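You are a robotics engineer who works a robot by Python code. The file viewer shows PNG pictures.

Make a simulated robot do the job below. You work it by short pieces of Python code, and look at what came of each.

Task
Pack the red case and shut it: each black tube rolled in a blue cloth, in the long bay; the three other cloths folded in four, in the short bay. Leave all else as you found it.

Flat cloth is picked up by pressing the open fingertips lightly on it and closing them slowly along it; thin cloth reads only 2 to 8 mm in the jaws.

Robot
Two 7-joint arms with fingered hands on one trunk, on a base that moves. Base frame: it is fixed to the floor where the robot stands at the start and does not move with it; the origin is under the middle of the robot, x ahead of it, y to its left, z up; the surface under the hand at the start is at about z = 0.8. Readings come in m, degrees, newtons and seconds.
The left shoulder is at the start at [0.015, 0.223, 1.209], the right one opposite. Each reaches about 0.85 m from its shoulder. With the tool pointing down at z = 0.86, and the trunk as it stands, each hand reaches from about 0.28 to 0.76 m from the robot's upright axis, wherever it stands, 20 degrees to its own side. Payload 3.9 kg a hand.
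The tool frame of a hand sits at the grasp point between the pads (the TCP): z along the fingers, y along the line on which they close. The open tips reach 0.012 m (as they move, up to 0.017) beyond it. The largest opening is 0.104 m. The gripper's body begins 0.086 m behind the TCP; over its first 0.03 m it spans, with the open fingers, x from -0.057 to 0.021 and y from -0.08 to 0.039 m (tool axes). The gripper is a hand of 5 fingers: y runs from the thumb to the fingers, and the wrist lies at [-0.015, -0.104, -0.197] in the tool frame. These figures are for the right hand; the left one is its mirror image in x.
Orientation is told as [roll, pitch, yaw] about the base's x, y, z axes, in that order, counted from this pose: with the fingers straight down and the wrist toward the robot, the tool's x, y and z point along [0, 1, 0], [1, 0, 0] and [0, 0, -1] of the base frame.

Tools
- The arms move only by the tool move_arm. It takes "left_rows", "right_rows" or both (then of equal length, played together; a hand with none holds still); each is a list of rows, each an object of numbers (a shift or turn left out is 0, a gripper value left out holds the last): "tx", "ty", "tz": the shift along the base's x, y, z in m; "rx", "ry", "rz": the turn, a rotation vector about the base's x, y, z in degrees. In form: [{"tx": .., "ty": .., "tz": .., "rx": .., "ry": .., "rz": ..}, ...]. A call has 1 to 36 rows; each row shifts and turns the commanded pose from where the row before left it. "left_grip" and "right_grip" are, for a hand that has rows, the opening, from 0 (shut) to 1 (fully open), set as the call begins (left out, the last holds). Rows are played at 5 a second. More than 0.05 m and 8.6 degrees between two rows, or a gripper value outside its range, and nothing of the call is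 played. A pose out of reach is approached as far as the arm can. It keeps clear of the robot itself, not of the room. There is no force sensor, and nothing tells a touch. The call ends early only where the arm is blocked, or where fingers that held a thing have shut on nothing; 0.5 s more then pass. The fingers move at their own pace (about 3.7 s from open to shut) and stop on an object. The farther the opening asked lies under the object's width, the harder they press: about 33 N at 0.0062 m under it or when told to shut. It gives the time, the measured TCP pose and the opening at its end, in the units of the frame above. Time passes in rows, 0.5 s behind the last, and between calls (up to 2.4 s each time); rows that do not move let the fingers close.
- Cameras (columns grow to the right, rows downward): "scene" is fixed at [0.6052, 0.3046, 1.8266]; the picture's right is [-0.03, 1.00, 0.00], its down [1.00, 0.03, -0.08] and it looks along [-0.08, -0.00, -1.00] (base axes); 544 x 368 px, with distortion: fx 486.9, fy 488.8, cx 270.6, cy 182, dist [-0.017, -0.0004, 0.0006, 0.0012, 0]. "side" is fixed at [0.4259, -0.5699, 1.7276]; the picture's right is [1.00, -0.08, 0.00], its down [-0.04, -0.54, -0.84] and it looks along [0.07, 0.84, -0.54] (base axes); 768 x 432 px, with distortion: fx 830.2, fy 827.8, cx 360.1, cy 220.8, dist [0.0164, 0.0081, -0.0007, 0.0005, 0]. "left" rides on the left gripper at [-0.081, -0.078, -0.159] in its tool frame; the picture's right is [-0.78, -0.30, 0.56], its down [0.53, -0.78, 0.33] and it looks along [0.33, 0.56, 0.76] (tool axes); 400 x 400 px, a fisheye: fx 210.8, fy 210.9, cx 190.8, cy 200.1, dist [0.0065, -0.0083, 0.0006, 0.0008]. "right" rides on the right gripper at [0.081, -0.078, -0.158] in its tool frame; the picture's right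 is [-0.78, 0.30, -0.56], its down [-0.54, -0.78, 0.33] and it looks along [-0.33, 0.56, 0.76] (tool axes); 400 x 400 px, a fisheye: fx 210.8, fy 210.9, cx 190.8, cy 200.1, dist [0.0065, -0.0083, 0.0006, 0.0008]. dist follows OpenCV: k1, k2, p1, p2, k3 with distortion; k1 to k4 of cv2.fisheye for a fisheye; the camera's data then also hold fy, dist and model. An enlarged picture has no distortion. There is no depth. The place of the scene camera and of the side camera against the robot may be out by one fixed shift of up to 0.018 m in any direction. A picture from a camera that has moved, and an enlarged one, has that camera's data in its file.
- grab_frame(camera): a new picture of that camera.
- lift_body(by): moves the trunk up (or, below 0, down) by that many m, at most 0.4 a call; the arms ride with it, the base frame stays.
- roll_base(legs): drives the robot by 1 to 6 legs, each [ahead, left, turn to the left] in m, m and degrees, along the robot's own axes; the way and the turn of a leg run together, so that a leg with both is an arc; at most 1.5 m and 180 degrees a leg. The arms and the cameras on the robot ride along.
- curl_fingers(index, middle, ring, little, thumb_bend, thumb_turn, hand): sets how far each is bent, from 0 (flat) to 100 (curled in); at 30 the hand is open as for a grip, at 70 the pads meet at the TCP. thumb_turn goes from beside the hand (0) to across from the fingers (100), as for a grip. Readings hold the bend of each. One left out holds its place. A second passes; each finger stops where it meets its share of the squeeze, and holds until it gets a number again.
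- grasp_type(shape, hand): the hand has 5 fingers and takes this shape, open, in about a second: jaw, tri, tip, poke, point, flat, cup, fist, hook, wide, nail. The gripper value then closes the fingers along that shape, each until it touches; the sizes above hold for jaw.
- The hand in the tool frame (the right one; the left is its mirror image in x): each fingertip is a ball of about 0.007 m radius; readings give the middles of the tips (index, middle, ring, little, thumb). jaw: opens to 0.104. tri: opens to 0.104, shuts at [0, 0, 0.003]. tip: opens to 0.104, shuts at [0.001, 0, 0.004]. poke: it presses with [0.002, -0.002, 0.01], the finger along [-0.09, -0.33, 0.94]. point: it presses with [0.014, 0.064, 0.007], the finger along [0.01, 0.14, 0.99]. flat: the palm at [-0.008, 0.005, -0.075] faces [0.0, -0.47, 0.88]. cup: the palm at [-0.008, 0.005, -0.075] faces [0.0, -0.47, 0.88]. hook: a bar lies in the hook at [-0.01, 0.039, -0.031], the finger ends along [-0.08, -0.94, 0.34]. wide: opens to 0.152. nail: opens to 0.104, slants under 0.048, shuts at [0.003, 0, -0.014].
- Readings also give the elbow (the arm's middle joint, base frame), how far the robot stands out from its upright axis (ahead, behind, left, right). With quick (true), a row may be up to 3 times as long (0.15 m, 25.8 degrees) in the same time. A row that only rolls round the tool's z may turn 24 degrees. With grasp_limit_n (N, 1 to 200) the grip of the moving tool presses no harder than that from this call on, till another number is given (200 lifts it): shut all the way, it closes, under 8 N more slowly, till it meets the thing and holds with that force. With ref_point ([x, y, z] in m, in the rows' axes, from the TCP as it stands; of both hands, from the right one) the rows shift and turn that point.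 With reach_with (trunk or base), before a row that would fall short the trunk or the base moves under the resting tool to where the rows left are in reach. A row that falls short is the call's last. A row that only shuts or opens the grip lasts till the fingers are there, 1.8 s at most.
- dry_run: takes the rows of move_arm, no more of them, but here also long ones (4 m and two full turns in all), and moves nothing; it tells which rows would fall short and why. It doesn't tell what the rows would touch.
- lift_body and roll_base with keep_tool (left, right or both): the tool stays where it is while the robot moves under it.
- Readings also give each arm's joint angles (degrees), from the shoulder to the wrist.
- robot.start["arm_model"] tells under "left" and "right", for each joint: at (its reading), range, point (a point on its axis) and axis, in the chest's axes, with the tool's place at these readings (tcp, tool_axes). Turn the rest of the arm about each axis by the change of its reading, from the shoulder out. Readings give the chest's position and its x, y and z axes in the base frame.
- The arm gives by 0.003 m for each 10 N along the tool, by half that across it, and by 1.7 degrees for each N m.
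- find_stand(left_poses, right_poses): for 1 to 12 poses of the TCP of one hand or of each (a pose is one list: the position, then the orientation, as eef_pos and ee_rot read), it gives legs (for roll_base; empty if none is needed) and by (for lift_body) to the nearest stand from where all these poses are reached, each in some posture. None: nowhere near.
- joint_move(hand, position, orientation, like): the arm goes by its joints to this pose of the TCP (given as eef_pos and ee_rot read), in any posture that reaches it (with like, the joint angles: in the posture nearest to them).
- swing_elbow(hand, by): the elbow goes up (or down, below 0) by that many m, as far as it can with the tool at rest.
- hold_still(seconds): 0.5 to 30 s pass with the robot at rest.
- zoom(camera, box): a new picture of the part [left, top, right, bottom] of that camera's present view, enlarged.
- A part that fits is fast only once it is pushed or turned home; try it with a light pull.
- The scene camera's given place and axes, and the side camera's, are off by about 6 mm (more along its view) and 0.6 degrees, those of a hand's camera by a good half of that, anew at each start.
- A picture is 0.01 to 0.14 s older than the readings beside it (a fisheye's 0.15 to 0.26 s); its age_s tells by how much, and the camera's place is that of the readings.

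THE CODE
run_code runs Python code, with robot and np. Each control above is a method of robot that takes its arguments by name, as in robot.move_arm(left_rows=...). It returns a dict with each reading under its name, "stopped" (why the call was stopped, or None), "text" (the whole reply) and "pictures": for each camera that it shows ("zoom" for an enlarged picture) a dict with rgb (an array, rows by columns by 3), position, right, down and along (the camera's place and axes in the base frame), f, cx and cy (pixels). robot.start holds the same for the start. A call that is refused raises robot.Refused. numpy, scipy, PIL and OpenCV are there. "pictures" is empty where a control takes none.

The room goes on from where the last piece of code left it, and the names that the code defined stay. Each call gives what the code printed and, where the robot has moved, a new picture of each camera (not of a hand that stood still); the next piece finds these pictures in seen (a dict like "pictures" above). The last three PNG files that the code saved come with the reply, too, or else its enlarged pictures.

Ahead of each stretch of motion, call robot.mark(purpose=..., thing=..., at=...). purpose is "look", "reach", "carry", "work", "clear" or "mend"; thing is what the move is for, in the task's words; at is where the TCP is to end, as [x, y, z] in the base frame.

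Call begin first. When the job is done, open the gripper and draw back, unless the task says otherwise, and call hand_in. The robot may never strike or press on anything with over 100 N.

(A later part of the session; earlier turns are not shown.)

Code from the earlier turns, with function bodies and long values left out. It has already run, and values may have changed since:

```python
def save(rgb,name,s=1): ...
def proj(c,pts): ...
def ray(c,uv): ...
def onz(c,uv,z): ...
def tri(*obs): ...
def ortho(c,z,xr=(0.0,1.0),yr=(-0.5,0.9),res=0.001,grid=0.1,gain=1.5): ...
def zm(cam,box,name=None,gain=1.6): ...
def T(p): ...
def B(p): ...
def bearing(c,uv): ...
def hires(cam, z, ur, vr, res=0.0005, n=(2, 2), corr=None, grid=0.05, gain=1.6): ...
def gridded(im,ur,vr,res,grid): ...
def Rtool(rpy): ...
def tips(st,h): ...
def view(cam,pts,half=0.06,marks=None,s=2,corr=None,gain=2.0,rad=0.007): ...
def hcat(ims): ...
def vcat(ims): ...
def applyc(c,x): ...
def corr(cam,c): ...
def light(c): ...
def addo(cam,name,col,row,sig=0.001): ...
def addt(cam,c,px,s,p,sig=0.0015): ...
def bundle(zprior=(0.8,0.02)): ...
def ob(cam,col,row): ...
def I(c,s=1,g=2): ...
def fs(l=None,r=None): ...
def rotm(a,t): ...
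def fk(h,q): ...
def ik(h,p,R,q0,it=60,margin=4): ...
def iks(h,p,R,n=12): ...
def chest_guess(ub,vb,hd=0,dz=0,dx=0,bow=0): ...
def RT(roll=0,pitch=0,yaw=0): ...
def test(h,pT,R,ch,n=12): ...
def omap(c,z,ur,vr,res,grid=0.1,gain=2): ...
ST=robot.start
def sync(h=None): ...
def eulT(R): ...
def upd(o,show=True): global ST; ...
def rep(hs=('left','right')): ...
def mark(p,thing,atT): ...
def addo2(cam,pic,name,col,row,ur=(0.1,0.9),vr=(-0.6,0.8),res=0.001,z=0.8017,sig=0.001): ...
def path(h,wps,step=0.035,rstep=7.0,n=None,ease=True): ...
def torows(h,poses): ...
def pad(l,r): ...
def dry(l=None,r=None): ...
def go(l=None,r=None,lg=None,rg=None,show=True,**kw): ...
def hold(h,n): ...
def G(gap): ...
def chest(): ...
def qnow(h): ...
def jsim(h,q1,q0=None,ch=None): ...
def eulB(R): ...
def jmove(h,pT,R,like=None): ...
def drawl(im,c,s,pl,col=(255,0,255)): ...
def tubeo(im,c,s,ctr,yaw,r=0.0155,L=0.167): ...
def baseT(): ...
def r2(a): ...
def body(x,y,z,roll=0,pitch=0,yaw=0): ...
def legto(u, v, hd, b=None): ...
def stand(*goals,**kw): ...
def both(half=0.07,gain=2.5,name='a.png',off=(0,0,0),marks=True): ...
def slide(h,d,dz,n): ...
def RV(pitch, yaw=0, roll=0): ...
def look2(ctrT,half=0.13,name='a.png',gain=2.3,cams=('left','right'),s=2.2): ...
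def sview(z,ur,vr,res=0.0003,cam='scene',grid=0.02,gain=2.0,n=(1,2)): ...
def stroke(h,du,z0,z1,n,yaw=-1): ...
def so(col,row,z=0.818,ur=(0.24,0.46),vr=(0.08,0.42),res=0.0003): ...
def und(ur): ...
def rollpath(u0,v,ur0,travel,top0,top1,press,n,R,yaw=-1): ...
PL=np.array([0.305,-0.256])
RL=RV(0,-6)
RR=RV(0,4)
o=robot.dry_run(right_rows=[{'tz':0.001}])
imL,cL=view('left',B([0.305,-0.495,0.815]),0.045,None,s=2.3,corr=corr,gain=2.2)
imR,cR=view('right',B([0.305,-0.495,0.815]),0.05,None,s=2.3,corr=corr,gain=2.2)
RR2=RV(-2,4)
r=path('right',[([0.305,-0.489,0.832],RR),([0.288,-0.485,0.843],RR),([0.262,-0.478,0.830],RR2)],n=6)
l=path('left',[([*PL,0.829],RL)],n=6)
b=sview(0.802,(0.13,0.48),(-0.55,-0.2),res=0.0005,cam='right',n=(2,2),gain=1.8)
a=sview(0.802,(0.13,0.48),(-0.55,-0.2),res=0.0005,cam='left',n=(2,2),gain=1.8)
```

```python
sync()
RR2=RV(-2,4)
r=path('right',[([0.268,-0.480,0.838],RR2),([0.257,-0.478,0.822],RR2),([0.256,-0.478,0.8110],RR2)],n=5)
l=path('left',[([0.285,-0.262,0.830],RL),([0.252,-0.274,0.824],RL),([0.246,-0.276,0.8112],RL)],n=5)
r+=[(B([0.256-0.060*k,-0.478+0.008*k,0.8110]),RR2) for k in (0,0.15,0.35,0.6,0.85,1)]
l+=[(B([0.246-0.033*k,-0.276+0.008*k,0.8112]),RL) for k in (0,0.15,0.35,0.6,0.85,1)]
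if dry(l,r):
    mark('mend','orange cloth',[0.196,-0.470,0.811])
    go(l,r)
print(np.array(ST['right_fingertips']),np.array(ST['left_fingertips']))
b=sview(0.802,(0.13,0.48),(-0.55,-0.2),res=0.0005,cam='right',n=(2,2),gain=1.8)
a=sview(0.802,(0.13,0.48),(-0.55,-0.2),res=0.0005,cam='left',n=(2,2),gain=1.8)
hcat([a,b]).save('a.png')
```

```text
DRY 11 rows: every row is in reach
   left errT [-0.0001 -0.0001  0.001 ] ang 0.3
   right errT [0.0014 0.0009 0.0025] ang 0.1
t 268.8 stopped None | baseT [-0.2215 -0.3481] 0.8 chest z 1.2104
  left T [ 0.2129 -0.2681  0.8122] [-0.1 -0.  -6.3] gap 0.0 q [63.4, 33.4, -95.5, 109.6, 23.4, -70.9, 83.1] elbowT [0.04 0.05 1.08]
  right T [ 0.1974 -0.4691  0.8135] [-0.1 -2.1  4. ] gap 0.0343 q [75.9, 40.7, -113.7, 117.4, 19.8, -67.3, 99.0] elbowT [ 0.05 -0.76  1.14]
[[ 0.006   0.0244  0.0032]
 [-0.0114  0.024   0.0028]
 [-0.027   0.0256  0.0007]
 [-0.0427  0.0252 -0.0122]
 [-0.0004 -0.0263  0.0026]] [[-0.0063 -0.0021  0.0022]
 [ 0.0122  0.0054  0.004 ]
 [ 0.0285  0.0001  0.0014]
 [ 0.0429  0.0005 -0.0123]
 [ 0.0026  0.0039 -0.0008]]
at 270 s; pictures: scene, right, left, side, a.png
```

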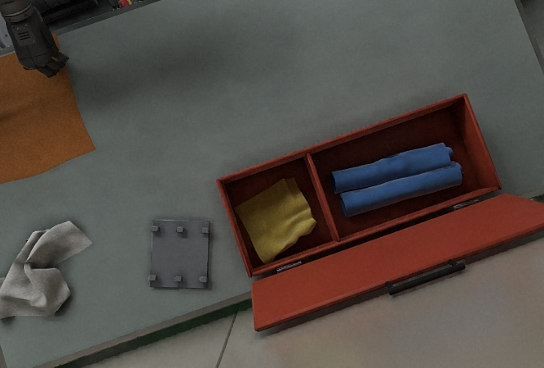

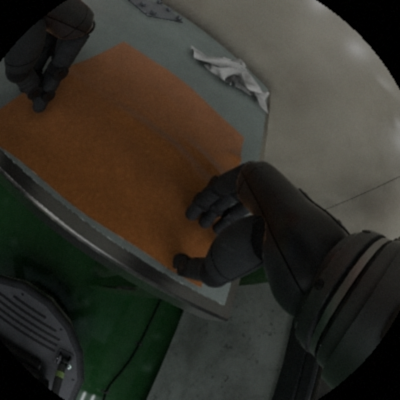

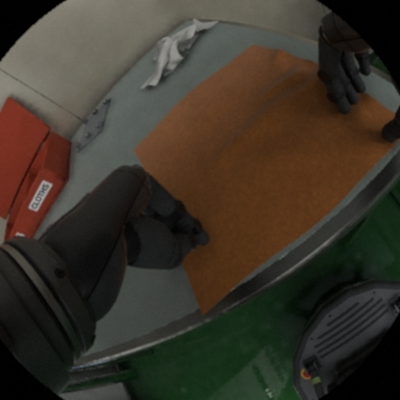

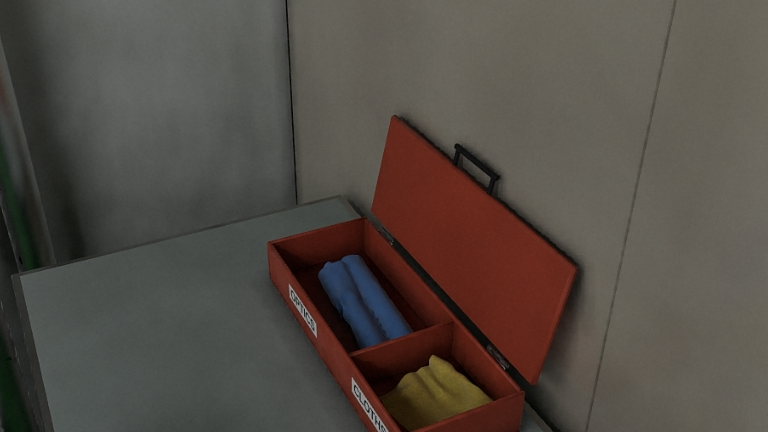

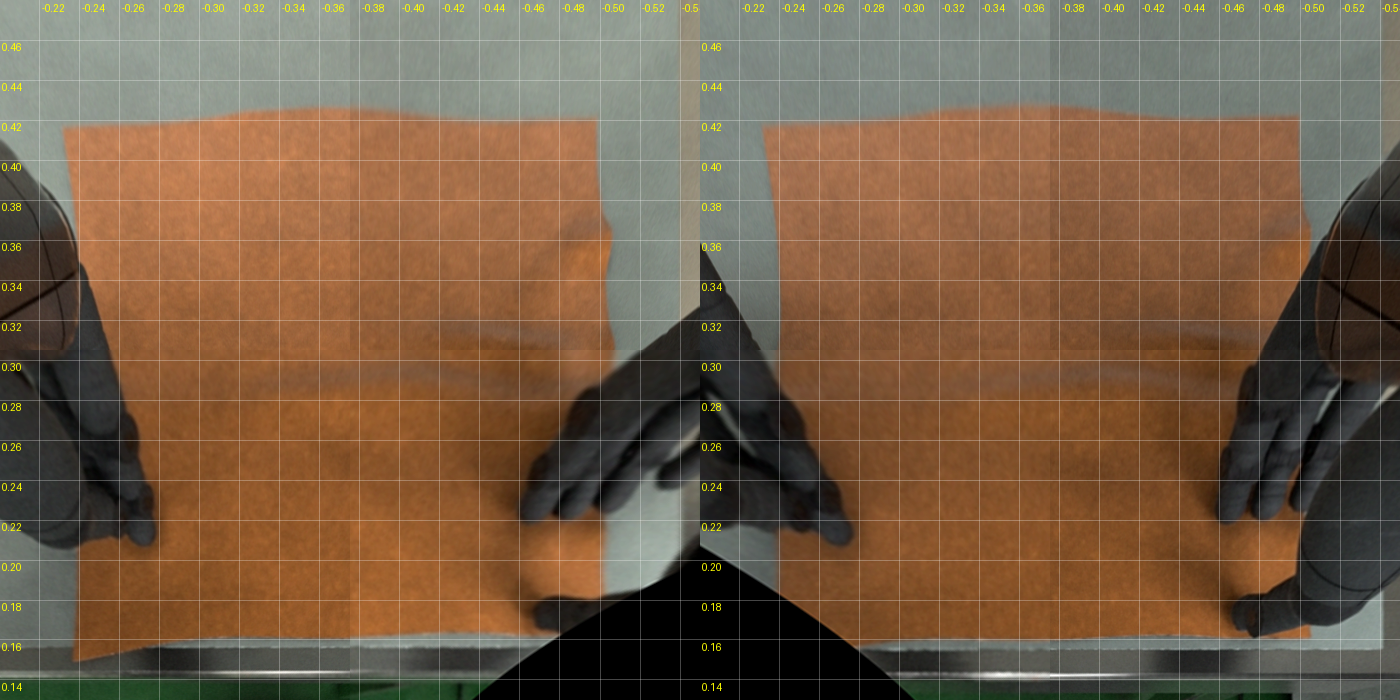

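```python
PL=np.array([0.2865,-0.259]);PR=np.array([0.2925,-0.483])
RL=RV(-1.5,-6);RR=RV(-1.5,4)
mark('mend','orange cloth',[*PR,0.811])
go(path('left',[([0.215,-0.268,0.824],RL)],n=2),path('right',[([0.199,-0.470,0.826],RR)],n=2),show=False)
l=path('left',[([0.25,-0.263,0.834],RL),([*PL,0.826],RL),([*PL,0.8135],RL)],n=8)+[(B([*PL,0.8104]),RL)]
r=path('right',[([0.25,-0.477,0.836],RR),([*PR,0.826],RR),([*PR,0.8135],RR)],n=8)+[(B([*PR,0.8102]),RR)]
if dry(l,r): go(l,r,lg=G(0.046),rg=G(0.046))
print(np.array(ST['right_fingertips']),np.array(ST['left_fingertips']))
b=sview(0.802,(0.13,0.48),(-0.55,-0.2),res=0.0005,cam='right',n=(2,2),gain=1.8)
a=sview(0.802,(0.13,0.48),(-0.55,-0.2),res=0.0005,cam='left',n=(2,2),gain=1.8)
hcat([a,b]).save('a.png')
```

```text
DRY 9 rows: every row is in reach
   left errT [ 0.0004 -0.0002  0.0026] ang 0.2
   right errT [0.0002 0.0003 0.0026] ang 0.4
t 273.8 stopped None | baseT [-0.2215 -0.3481] 0.8 chest z 1.2105
  left T [ 0.2869 -0.2592  0.813 ] [ 0.  -1.4 -6. ] gap 0.0456 q [66.2, 30.4, -93.6, 95.5, 28.3, -62.0, 75.8] elbowT [0.05 0.03 1.09]
  right T [ 0.2927 -0.4827  0.8128] [ 0.2 -1.3  4. ] gap 0.0456 q [79.0, 37.1, -111.2, 98.3, 31.4, -53.3, 87.1] elbowT [ 0.06 -0.75  1.15]
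[[ 0.0059  0.03    0.0034]
 [-0.0111  0.0296  0.003 ]
 [-0.0268  0.0306  0.0004]
 [-0.0434  0.0327 -0.0115]
 [ 0.0008 -0.0299  0.0034]] [[-0.0066  0.0301  0.0044]
 [ 0.0108  0.0298  0.0038]
 [ 0.0272  0.0308  0.0002]
 [ 0.0425  0.0324 -0.0115]
 [ 0.001  -0.031   0.0032]]
at 274 s; pictures: scene, right, left, side, a.png
```

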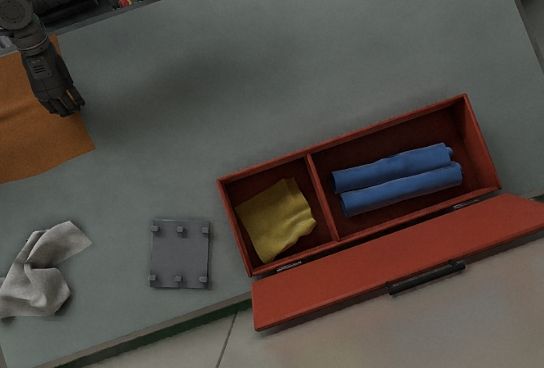

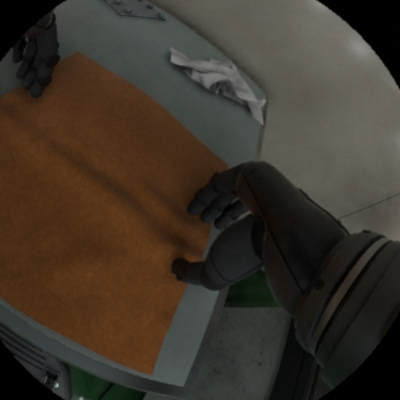

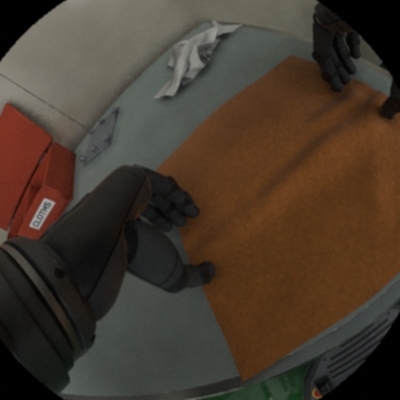

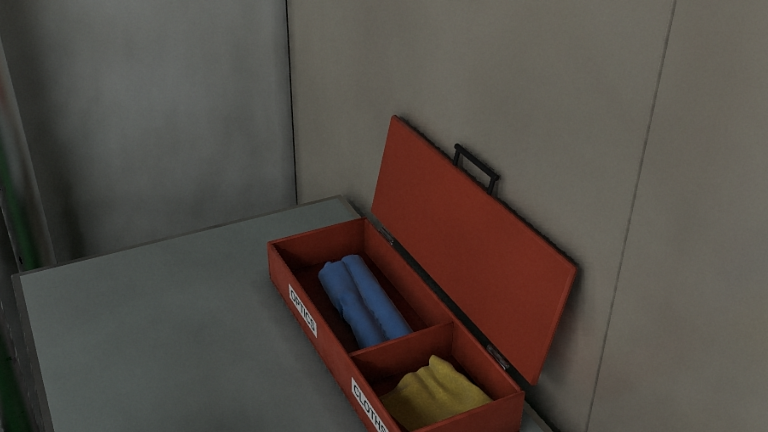

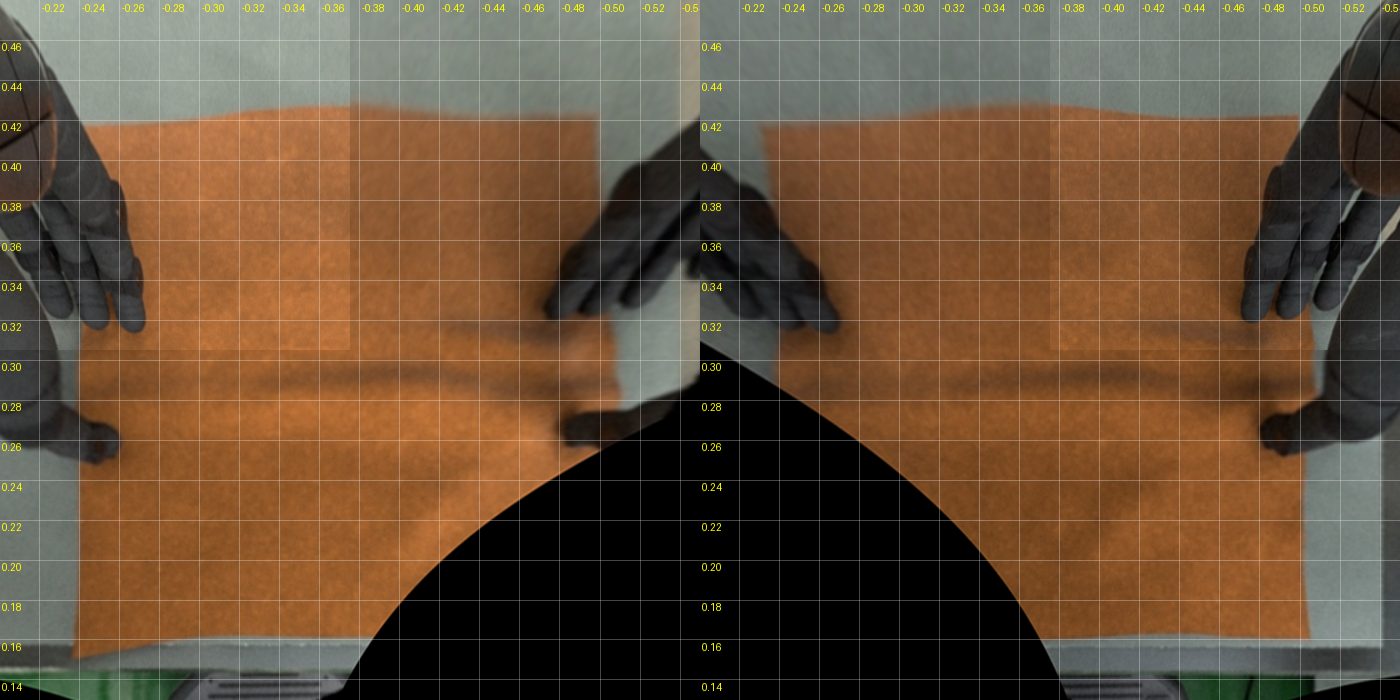

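```python
mark('mend','orange cloth',[*PR,0.811])
go(None,hold('right',1),rg=G(0.018))
print(np.array(ST['right_fingertips']))
hcat([view('left',np.array(ST['right_eef_pos']),0.04,None,s=2.2,corr=corr,gain=2.2)[0],view('right',np.array(ST['right_eef_pos']),0.05,None,s=2.2,corr=corr,gain=2.2)[0]]).save('b.png')
b=sview(0.802,(0.13,0.48),(-0.55,-0.2),res=0.0005,cam='right',n=(2,2),gain=1.8)
a=sview(0.802,(0.13,0.48),(-0.55,-0.2),res=0.0005,cam='left',n=(2,2),gain=1.8)
hcat([a,b]).save('a.png')
```

```text
right errT [0.0001 0.0001 0.0005] ang 0.2
t 275.0 stopped None | baseT [-0.2215 -0.348 ] 0.8 chest z 1.2104
  right T [ 0.2926 -0.4829  0.8107] [ 0.1 -1.4  4. ] gap 0.015 q [78.7, 37.1, -111.2, 98.3, 30.9, -53.4, 87.5] elbowT [ 0.06 -0.75  1.14]
[[ 0.0053  0.0111  0.002 ]
 [-0.0114  0.0119  0.0022]
 [-0.0276  0.0115  0.0014]
 [-0.0428  0.0144 -0.0113]
 [ 0.0005  0.0011 -0.0032]]
at 275 s; pictures: scene, right, side, b.png, a.png
```

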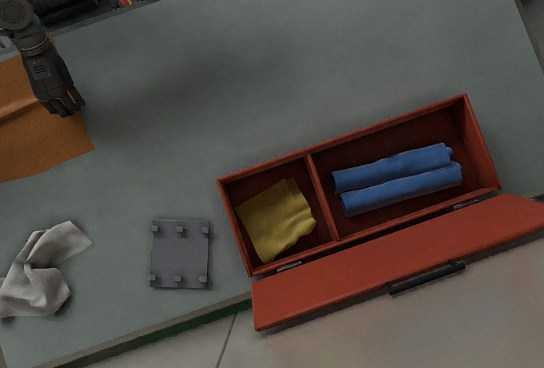

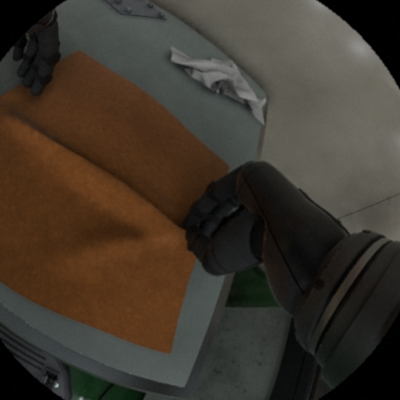

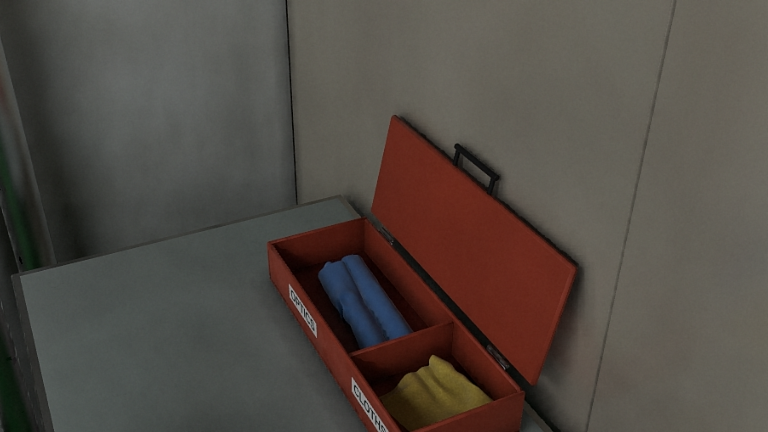

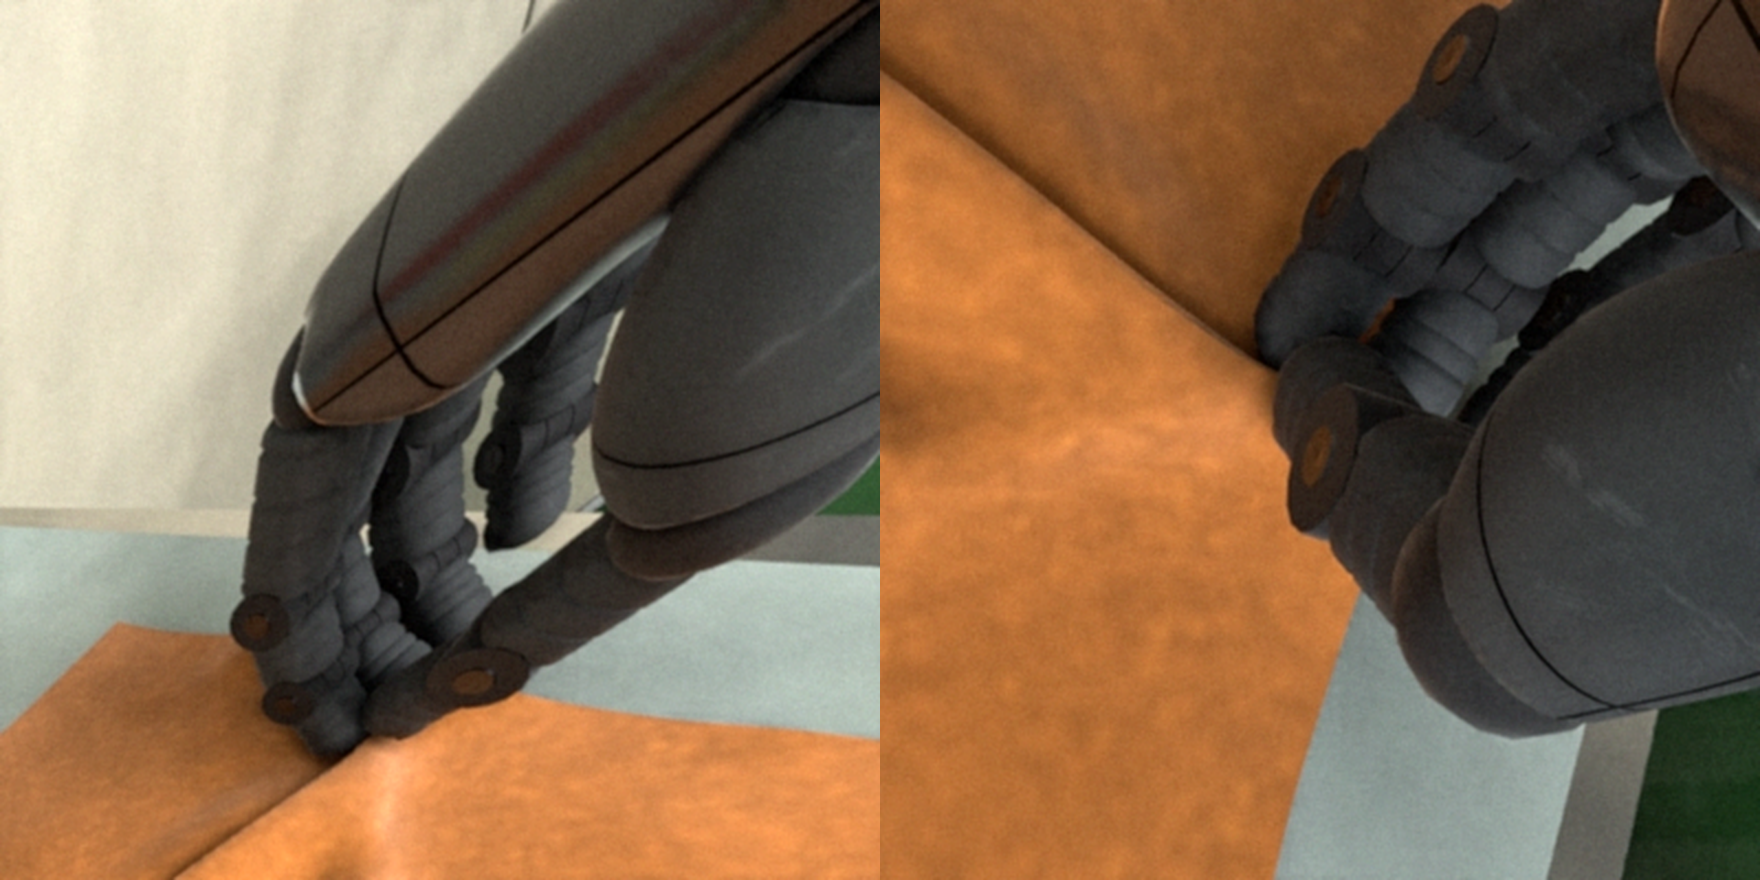

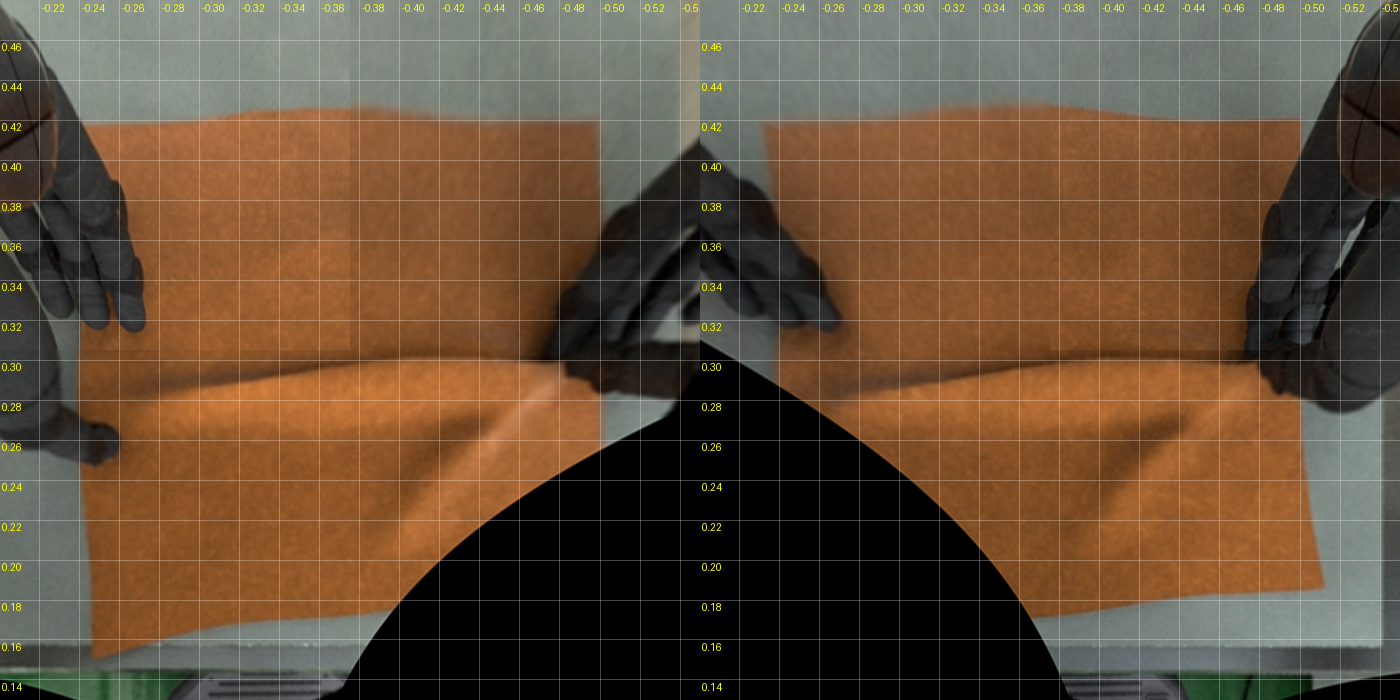

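```python
for ub in (-0.22,-0.29):
    ch=chest_guess(ub,-0.348,0.8)
    for h,v,y in (('left',-0.256,-6),('right',-0.483,4)):
        for p,pt in (([0.152,v,0.798],-45),([0.15,v,0.80],-35),([0.372,v,0.822],-8)):
            S=test(h,p,RV(pt,y),ch,n=10);print(ub,h,p,pt,S[:3])
hcat([view('left',B([0.145,-0.27,0.8]),0.06,None,s=2.2,corr=corr,gain=2.2)[0],view('right',B([0.145,-0.52,0.8]),0.06,None,s=2.2,corr=corr,gain=2.2)[0]]).save('b.png')
view('side',B([0.16,0.70,0.79]),0.08,None,s=1.5,corr=corr,gain=3)[0].save('a.png')
```

```text
-0.22 left [0.152, -0.256, 0.798] -45 [([-31, -13, -10, 112, -39, 0, 19], [-0.36, -0.21, 0.93]), ([-30, -12, -11, 112, 76, 1, -96], [-0.36, -0.2, 0.93]), ([-25, 5, -24, 112, -84, -21, 76], [-0.33, -0.11, 0.91])]
-0.22 left [0.15, -0.256, 0.8] -35 [([-24, 3, -23, 118, -45, -28, 37], [-0.33, -0.12, 0.9]), ([16, 37, -75, 118, -49, -70, 85], [-0.13, 0.06, 0.95]), ([-28, -7, -16, 118, -29, -20, 13], [-0.34, -0.18, 0.92])]
-0.22 left [0.372, -0.256, 0.822] -8 [([43, 19, -52, 81, 13, -62, 43], [0.01, -0.03, 0.98]), ([68, 26, -93, 81, -154, 53, -108], [0.07, 0.0, 1.09]), ([55, 25, -73, 81, -159, 58, -122], [0.04, -0.0, 1.04])]
-0.22 right [0.152, -0.483, 0.798] -45 [([53, 36, -127, 114, 133, 99, -61], [0.01, -0.75, 1.03]), ([-32, -18, 1, 114, 85, -10, -105], [-0.35, -0.47, 0.94]), ([-31, -9, -6, 114, -159, 0, 145], [-0.36, -0.52, 0.93])]
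-0.22 right [0.15, -0.483, 0.8] -35 [([-7, 35, -47, 120, -53, -54, 77], [-0.22, -0.75, 0.93]), ([-14, 29, -38, 120, -53, -46, 69], [-0.26, -0.72, 0.92]), ([-31, -19, -1, 120, 17, -19, -38], [-0.35, -0.47, 0.93])]
-0.22 right [0.372, -0.483, 0.822] -8 [([81, 31, -113, 85, -151, 46, -92], [0.09, -0.72, 1.15]), ([37, 22, -43, 85, 12, -63, 38], [-0.0, -0.68, 0.97]), ([51, 30, -66, 85, -160, 58, -125], [0.03, -0.72, 1.02])]
-0.29 left [0.152, -0.256, 0.798] -45 [([-17, -7, -14, 104, -57, -10, 43], [-0.36, -0.17, 0.89]), ([14, 31, -66, 104, -61, -58, 91], [-0.2, 0.03, 0.93]), ([-19, -19, -3, 104, 45, -7, -69], [-0.36, -0.24, 0.91])]
-0.29 left [0.15, -0.256, 0.8] -35 [([-6, 13, -32, 110, -42, -38, 49], [-0.3, -0.06, 0.89]), ([-17, -19, -5, 110, -3, -21, -21], [-0.35, -0.24, 0.91]), ([9, 28, -54, 110, -44, -54, 72], [-0.23, 0.01, 0.92])]
-0.29 left [0.372, -0.256, 0.822] -8 [([51, 11, -50, 59, 18, -52, 35], [-0.02, -0.08, 1.01]), ([56, 14, -61, 59, 23, -50, 42], [-0.01, -0.06, 1.03]), ([46, 4, -34, 59, 9, -54, 24], [-0.03, -0.11, 0.99])]
-0.29 right [0.152, -0.483, 0.798] -45 [([-19, -13, -1, 107, 28, -6, -44], [-0.36, -0.5, 0.9]), ([-19, -10, -4, 107, -1, -5, -13], [-0.36, -0.52, 0.9]), ([-18, -5, -8, 107, 138, 8, -147], [-0.36, -0.54, 0.89])]
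-0.29 right [0.15, -0.483, 0.8] -35 [([27, 43, -78, 112, 140, 67, -87], [-0.15, -0.78, 0.98]), ([-14, 4, -15, 112, -30, -28, 29], [-0.34, -0.59, 0.89]), ([-17, -19, 2, 112, 9, -23, -31], [-0.35, -0.47, 0.91])]
-0.29 right [0.372, -0.483, 0.822] -8 [([80, 23, -111, 64, -139, 37, -106], [0.03, -0.68, 1.14]), ([52, 19, -56, 64, -158, 52, -140], [-0.02, -0.66, 1.02]), ([64, 24, -80, 64, 32, -46, 55], [0.01, -0.68, 1.07])]
at 275 s; pictures: b.png, a.png
```

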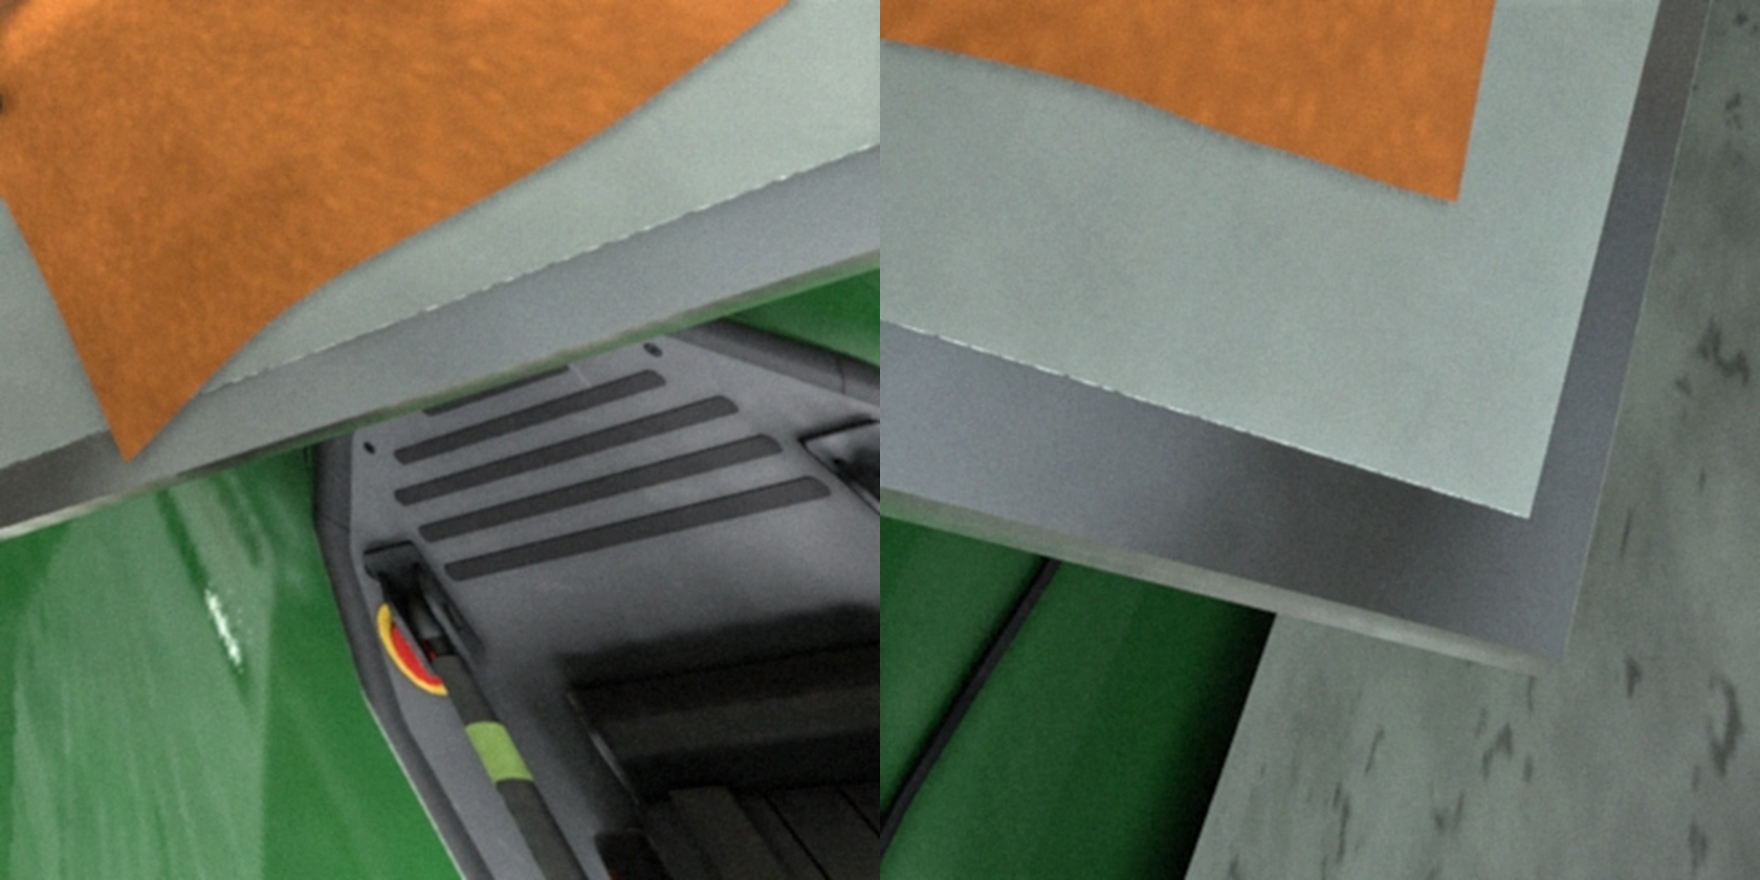

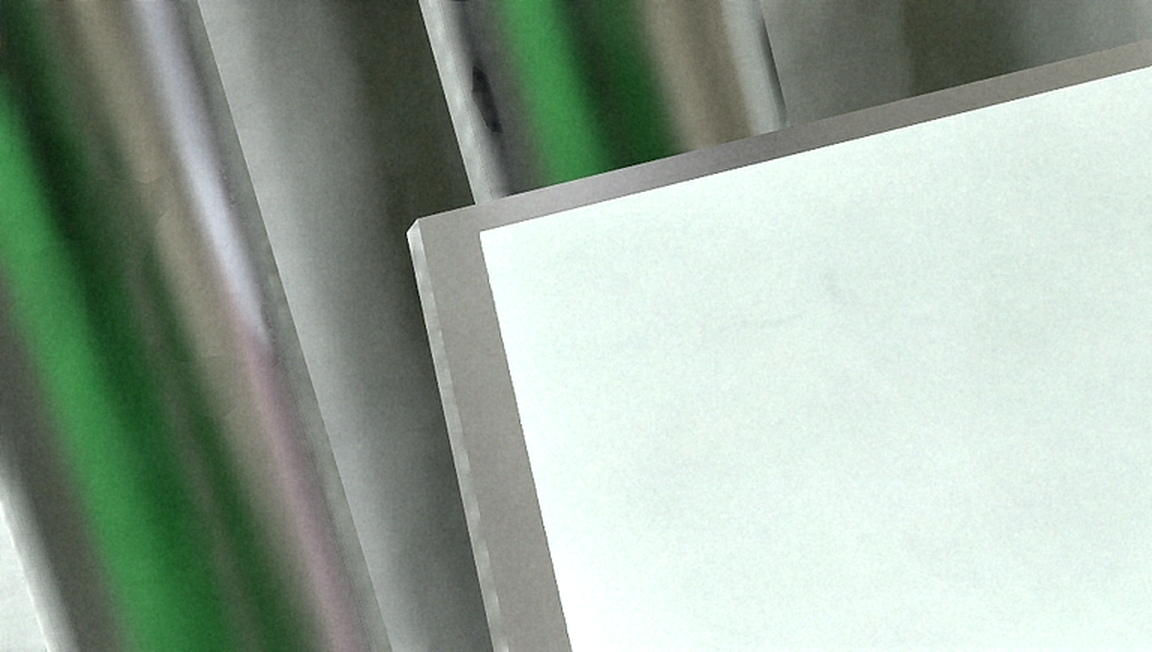

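```python
for pt in (-30,-38):
    l=path('left',[([0.2865,-0.259,0.83],RL),([0.14,-0.26,0.815],RV(3,-6)),([0.125,-0.258,0.815],RV(pt*0.6,-6)),([0.130,-0.256,0.797],RV(pt,-6)),([0.152,-0.256,0.797],RV(pt,-6))])
    r=path('right',[([0.2925,-0.483,0.83],RR),([0.14,-0.48,0.815],RV(3,4)),([0.125,-0.48,0.815],RV(pt*0.6,4)),([0.130,-0.483,0.797],RV(pt,4)),([0.152,-0.483,0.797],RV(pt,4))])
    dry(l,r)
```

```text
DRY 12 rows: every row is in reach
DRY 14 rows: every row is in reach
at 275 s; pictures: scene, side
```

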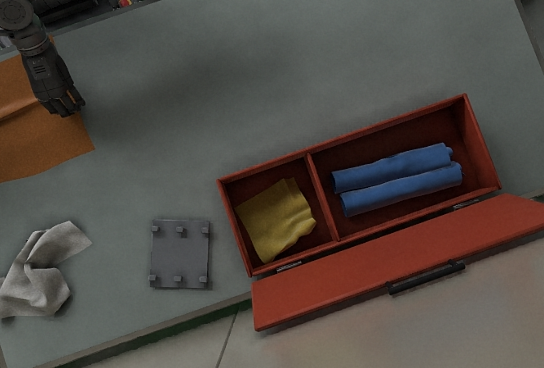

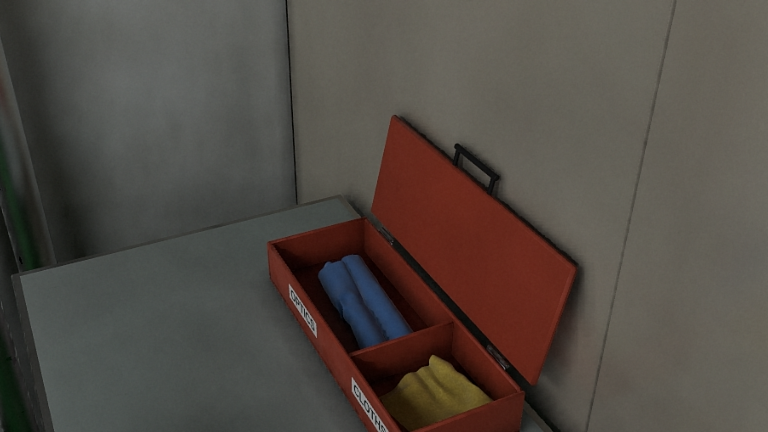

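```python
mark('mend','orange cloth',[0.125,-0.475,0.8135])
go(path('left',[([0.286,-0.259,0.825],RL)],n=2),path('right',[([0.292,-0.483,0.825],RR)],n=2),lg=G(0.06),rg=G(0.06),show=False)
print(np.array(ST['right_fingertips']))
RL3=RV(3,-6);RR3=RV(3,4)
l=path('left',[([0.24,-0.262,0.836],RV(0,-6)),([0.178,-0.266,0.828],RL3),([0.168,-0.266,0.8135],RL3)],n=8)
r=path('right',[([0.255,-0.482,0.838],RV(0,4)),([0.206,-0.480,0.828],RR3),([0.198,-0.480,0.8135],RR3)],n=8)
ks=(0,0.12,0.3,0.5,0.7,0.88,1)
l+=[(B([0.168-0.043*k,-0.266+0.005*k,0.8135]),RL3) for k in ks]
r+=[(B([0.198-0.073*k,-0.480+0.005*k,0.8135]),RR3) for k in ks]
if dry(l,r): go(l,r)
print(np.array(ST['right_fingertips']),np.array(ST['left_fingertips']))
hcat([view('left',B([0.14,-0.36,0.8]),0.14,None,s=2.2,corr=corr,gain=2.2)[0],view('right',B([0.14,-0.38,0.8]),0.14,None,s=2.2,corr=corr,gain=2.2)[0]]).save('b.png')
b=sview(0.802,(0.08,0.43),(-0.55,-0.2),res=0.0005,cam='right',n=(2,2),gain=1.8)
a=sview(0.802,(0.08,0.43),(-0.55,-0.2),res=0.0005,cam='left',n=(2,2),gain=1.8)
hcat([a,b]).save('a.png')
```

```text
[[ 0.0057  0.037   0.004 ]
 [-0.0115  0.0377  0.0045]
 [-0.0283  0.0371  0.0011]
 [-0.0425  0.0392 -0.0125]
 [ 0.0006 -0.0378  0.0029]]
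DRY 15 rows: every row is in reach
   left errT [0.0001 0.0005 0.0006] ang 0.3
   right errT [ 0.0005 -0.0007  0.0007] ang 0.4
t 279.6 stopped None | baseT [-0.2215 -0.3481] 0.8 chest z 1.2104
  left T [ 0.1251 -0.2605  0.8141] [-0.3  2.8 -5.8] gap 0.0598 q [60.3, 37.2, -98.8, 124.3, 19.4, -80.6, 90.2] elbowT [0.02 0.06 1.07]
  right T [ 0.1255 -0.4757  0.8142] [0.2 2.6 3.9] gap 0.0609 q [73.7, 44.1, -115.1, 128.1, 19.4, -73.9, 101.5] elbowT [ 0.03 -0.78  1.13]
[[ 0.0057  0.037   0.004 ]
 [-0.0115  0.0377  0.0045]
 [-0.0289  0.0383  0.0015]
 [-0.0425  0.0392 -0.0125]
 [ 0.0006 -0.0378  0.0029]] [[-0.0052  0.0368  0.0039]
 [ 0.011   0.0363  0.0039]
 [ 0.0266  0.0369 -0.0001]
 [ 0.0428  0.0405 -0.0127]
 [ 0.     -0.0377  0.003 ]]
at 280 s; pictures: scene, right, left, side, b.png, a.png
```

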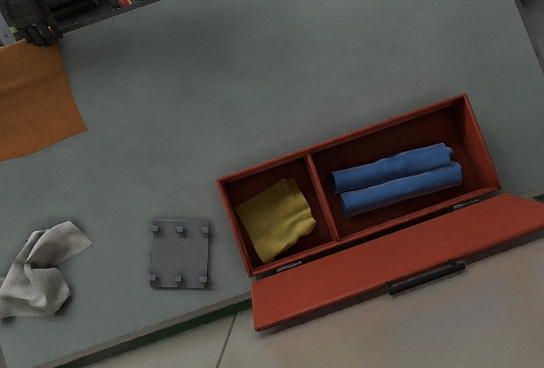

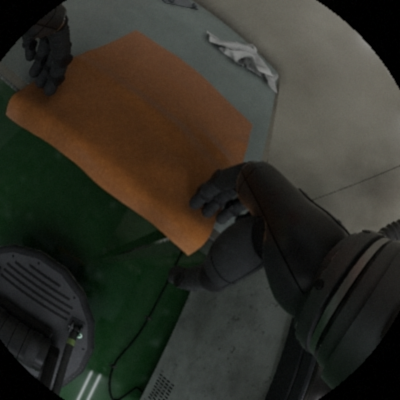

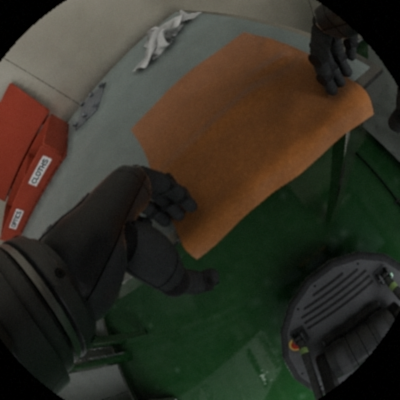

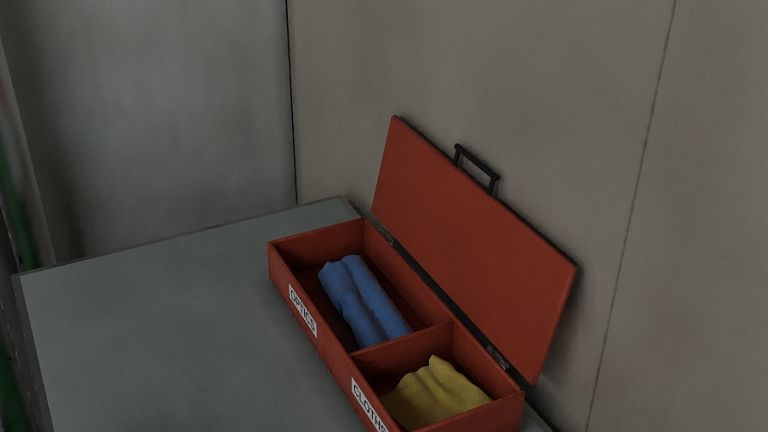

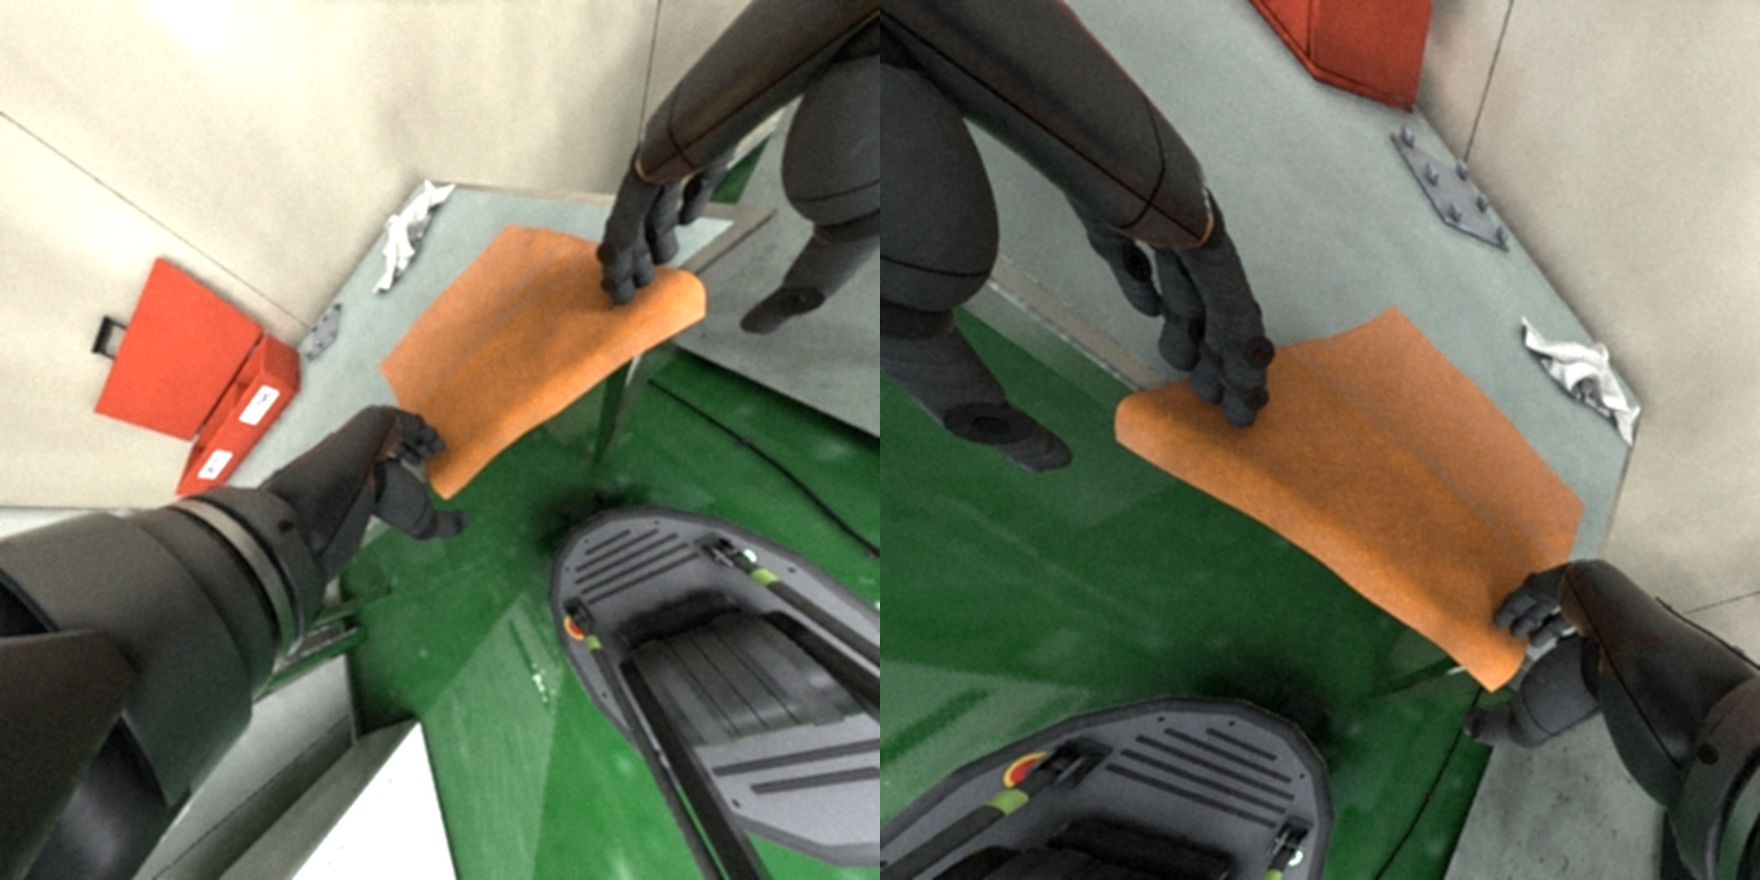

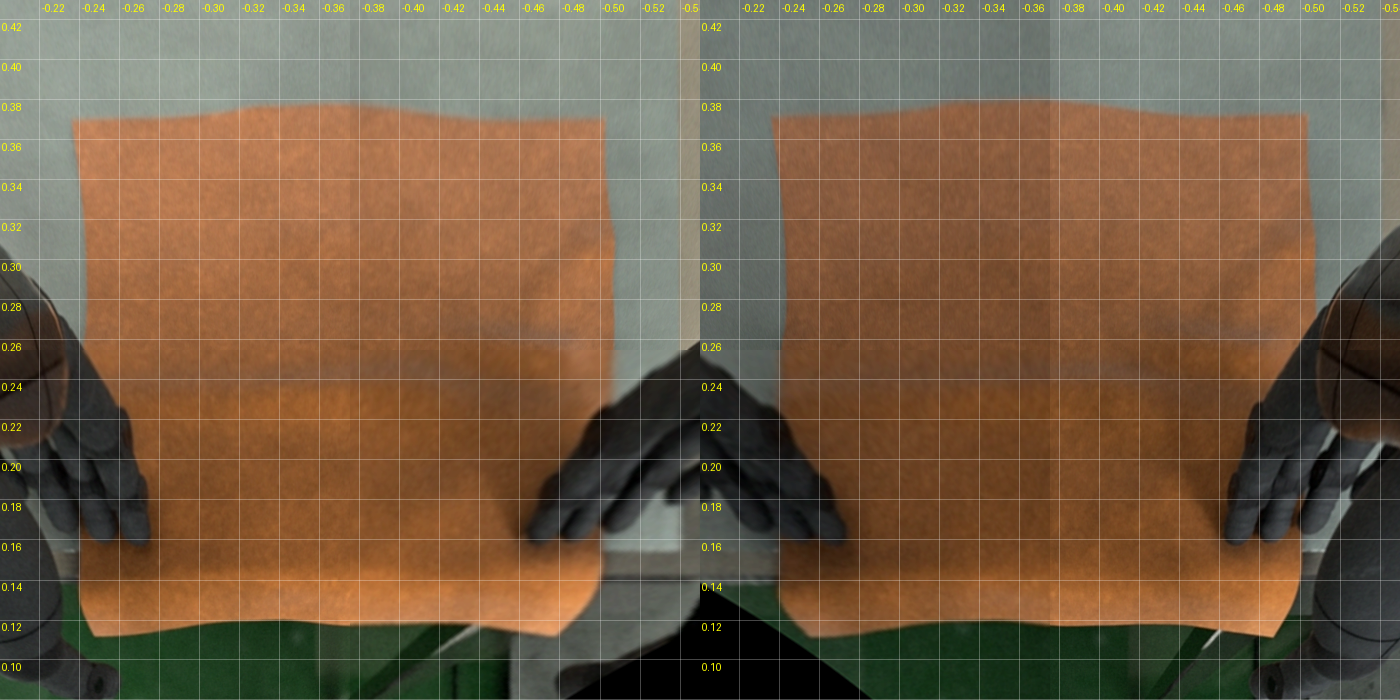

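```python
cl=corr('left',robot.grab_frame(camera='left')['pictures']['left']);cr=corr('right',robot.grab_frame(camera='right')['pictures']['right'])
def tri_o(pl,pr,z=0.802):
    return tri((cl,proj(cl,B([*pl,z]))),(cr,proj(cr,B([*pr,z]))))
for a_,b_ in (((0.112,-0.2475),(0.1115,-0.256)),((0.112,-0.478),(0.1115,-0.487))):
    X,e=tri_o(a_,b_);print(T(X),e)
P=-42;RL4=RV(P,-6);RR4=RV(P,4)
def fpose(fu,fz,v,pt,yaw):   # pose with the fingertips' centre at (fu,fz)
    R=RV(pt,yaw);off=T(R@np.array([0,0.037,0.004]));return ([fu-off[0],v,fz-off[2]],R)
wl=[fpose(0.162,0.8115,-0.2605,-8,-6),fpose(0.161,0.813,-0.260,-25,-6),fpose(0.160,0.8125,-0.259,P,-6),fpose(0.183,0.8125,-0.260,P,-6)]
wr=[fpose(0.162,0.8115,-0.477,-8,4),fpose(0.161,0.813,-0.479,-25,4),fpose(0.160,0.8125,-0.481,P,4),fpose(0.183,0.8125,-0.481,P,4)]
l=path('left',wl,n=11);r=path('right',wr,n=11)
for p,R in l: print(T(p+R@np.array([0,-0.0377,0.003])).round(3),T(p+R@np.array([0,0.037,0.004])).round(3))
if dry(l,r):
    mark('reach','orange cloth',wr[-1][0])
    go(l,r)
for h in ('left','right'): print(h,T(tips(ST,h))[[0,4]])
hcat([view('left',np.array(ST['right_eef_pos']),0.06,None,s=2.2,corr=corr,gain=2.2)[0],view('right',np.array(ST['left_eef_pos']),0.06,None,s=2.2,corr=corr,gain=2.2)[0]]).save('b.png')
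both(0.06,gain=2.2)
```

```text
[ 0.1217 -0.2345  0.7752] [0.0002, 0.0002]
[ 0.1231 -0.5025  0.7715] [0.0001, 0.0001]
[ 0.088 -0.257  0.809] [ 0.162 -0.265  0.809]
[ 0.088 -0.257  0.805] [ 0.162 -0.264  0.811]
[ 0.089 -0.257  0.801] [ 0.162 -0.264  0.812]
[ 0.09  -0.256  0.795] [ 0.162 -0.264  0.813]
[ 0.091 -0.256  0.789] [ 0.162 -0.264  0.813]
[ 0.093 -0.256  0.783] [ 0.161 -0.264  0.813]
[ 0.095 -0.256  0.777] [ 0.16  -0.264  0.813]
[ 0.098 -0.256  0.771] [ 0.16  -0.263  0.812]
[ 0.101 -0.255  0.766] [ 0.16  -0.263  0.811]
[ 0.105 -0.255  0.764] [ 0.161 -0.263  0.812]
[ 0.127 -0.256  0.764] [ 0.183 -0.264  0.812]
DRY 11 rows: every row is in reach
   left errT [ 0.0005  0.0003 -0.0001] ang 0.2
   right errT [ 0.0005 -0.0003  0.0001] ang 0.2
t 282.5 stopped None | baseT [-0.2215 -0.3481] 0.8 chest z 1.2116
  left T [ 0.1534 -0.2597  0.7908] [  5.2 -41.8  -7.9] gap 0.0602 q [45.5, 31.6, -114.8, 110.5, -46.1, -91.7, 109.2] elbowT [-0.02  0.04  1.  ]
  right T [ 0.1534 -0.4813  0.7909] [ -3.9 -41.8   5.6] gap 0.0609 q [46.4, 40.2, -117.1, 113.7, -48.2, -91.4, 114.7] elbowT [-0.02 -0.76  1.02]
left [[ 0.1828 -0.2687  0.8121]
 [ 0.1276 -0.2559  0.7634]]
right [[ 0.1832 -0.4729  0.8123]
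 [ 0.1273 -0.4834  0.7635]]
at 282 s; pictures: scene, right, left, side, b.png, a.png
```

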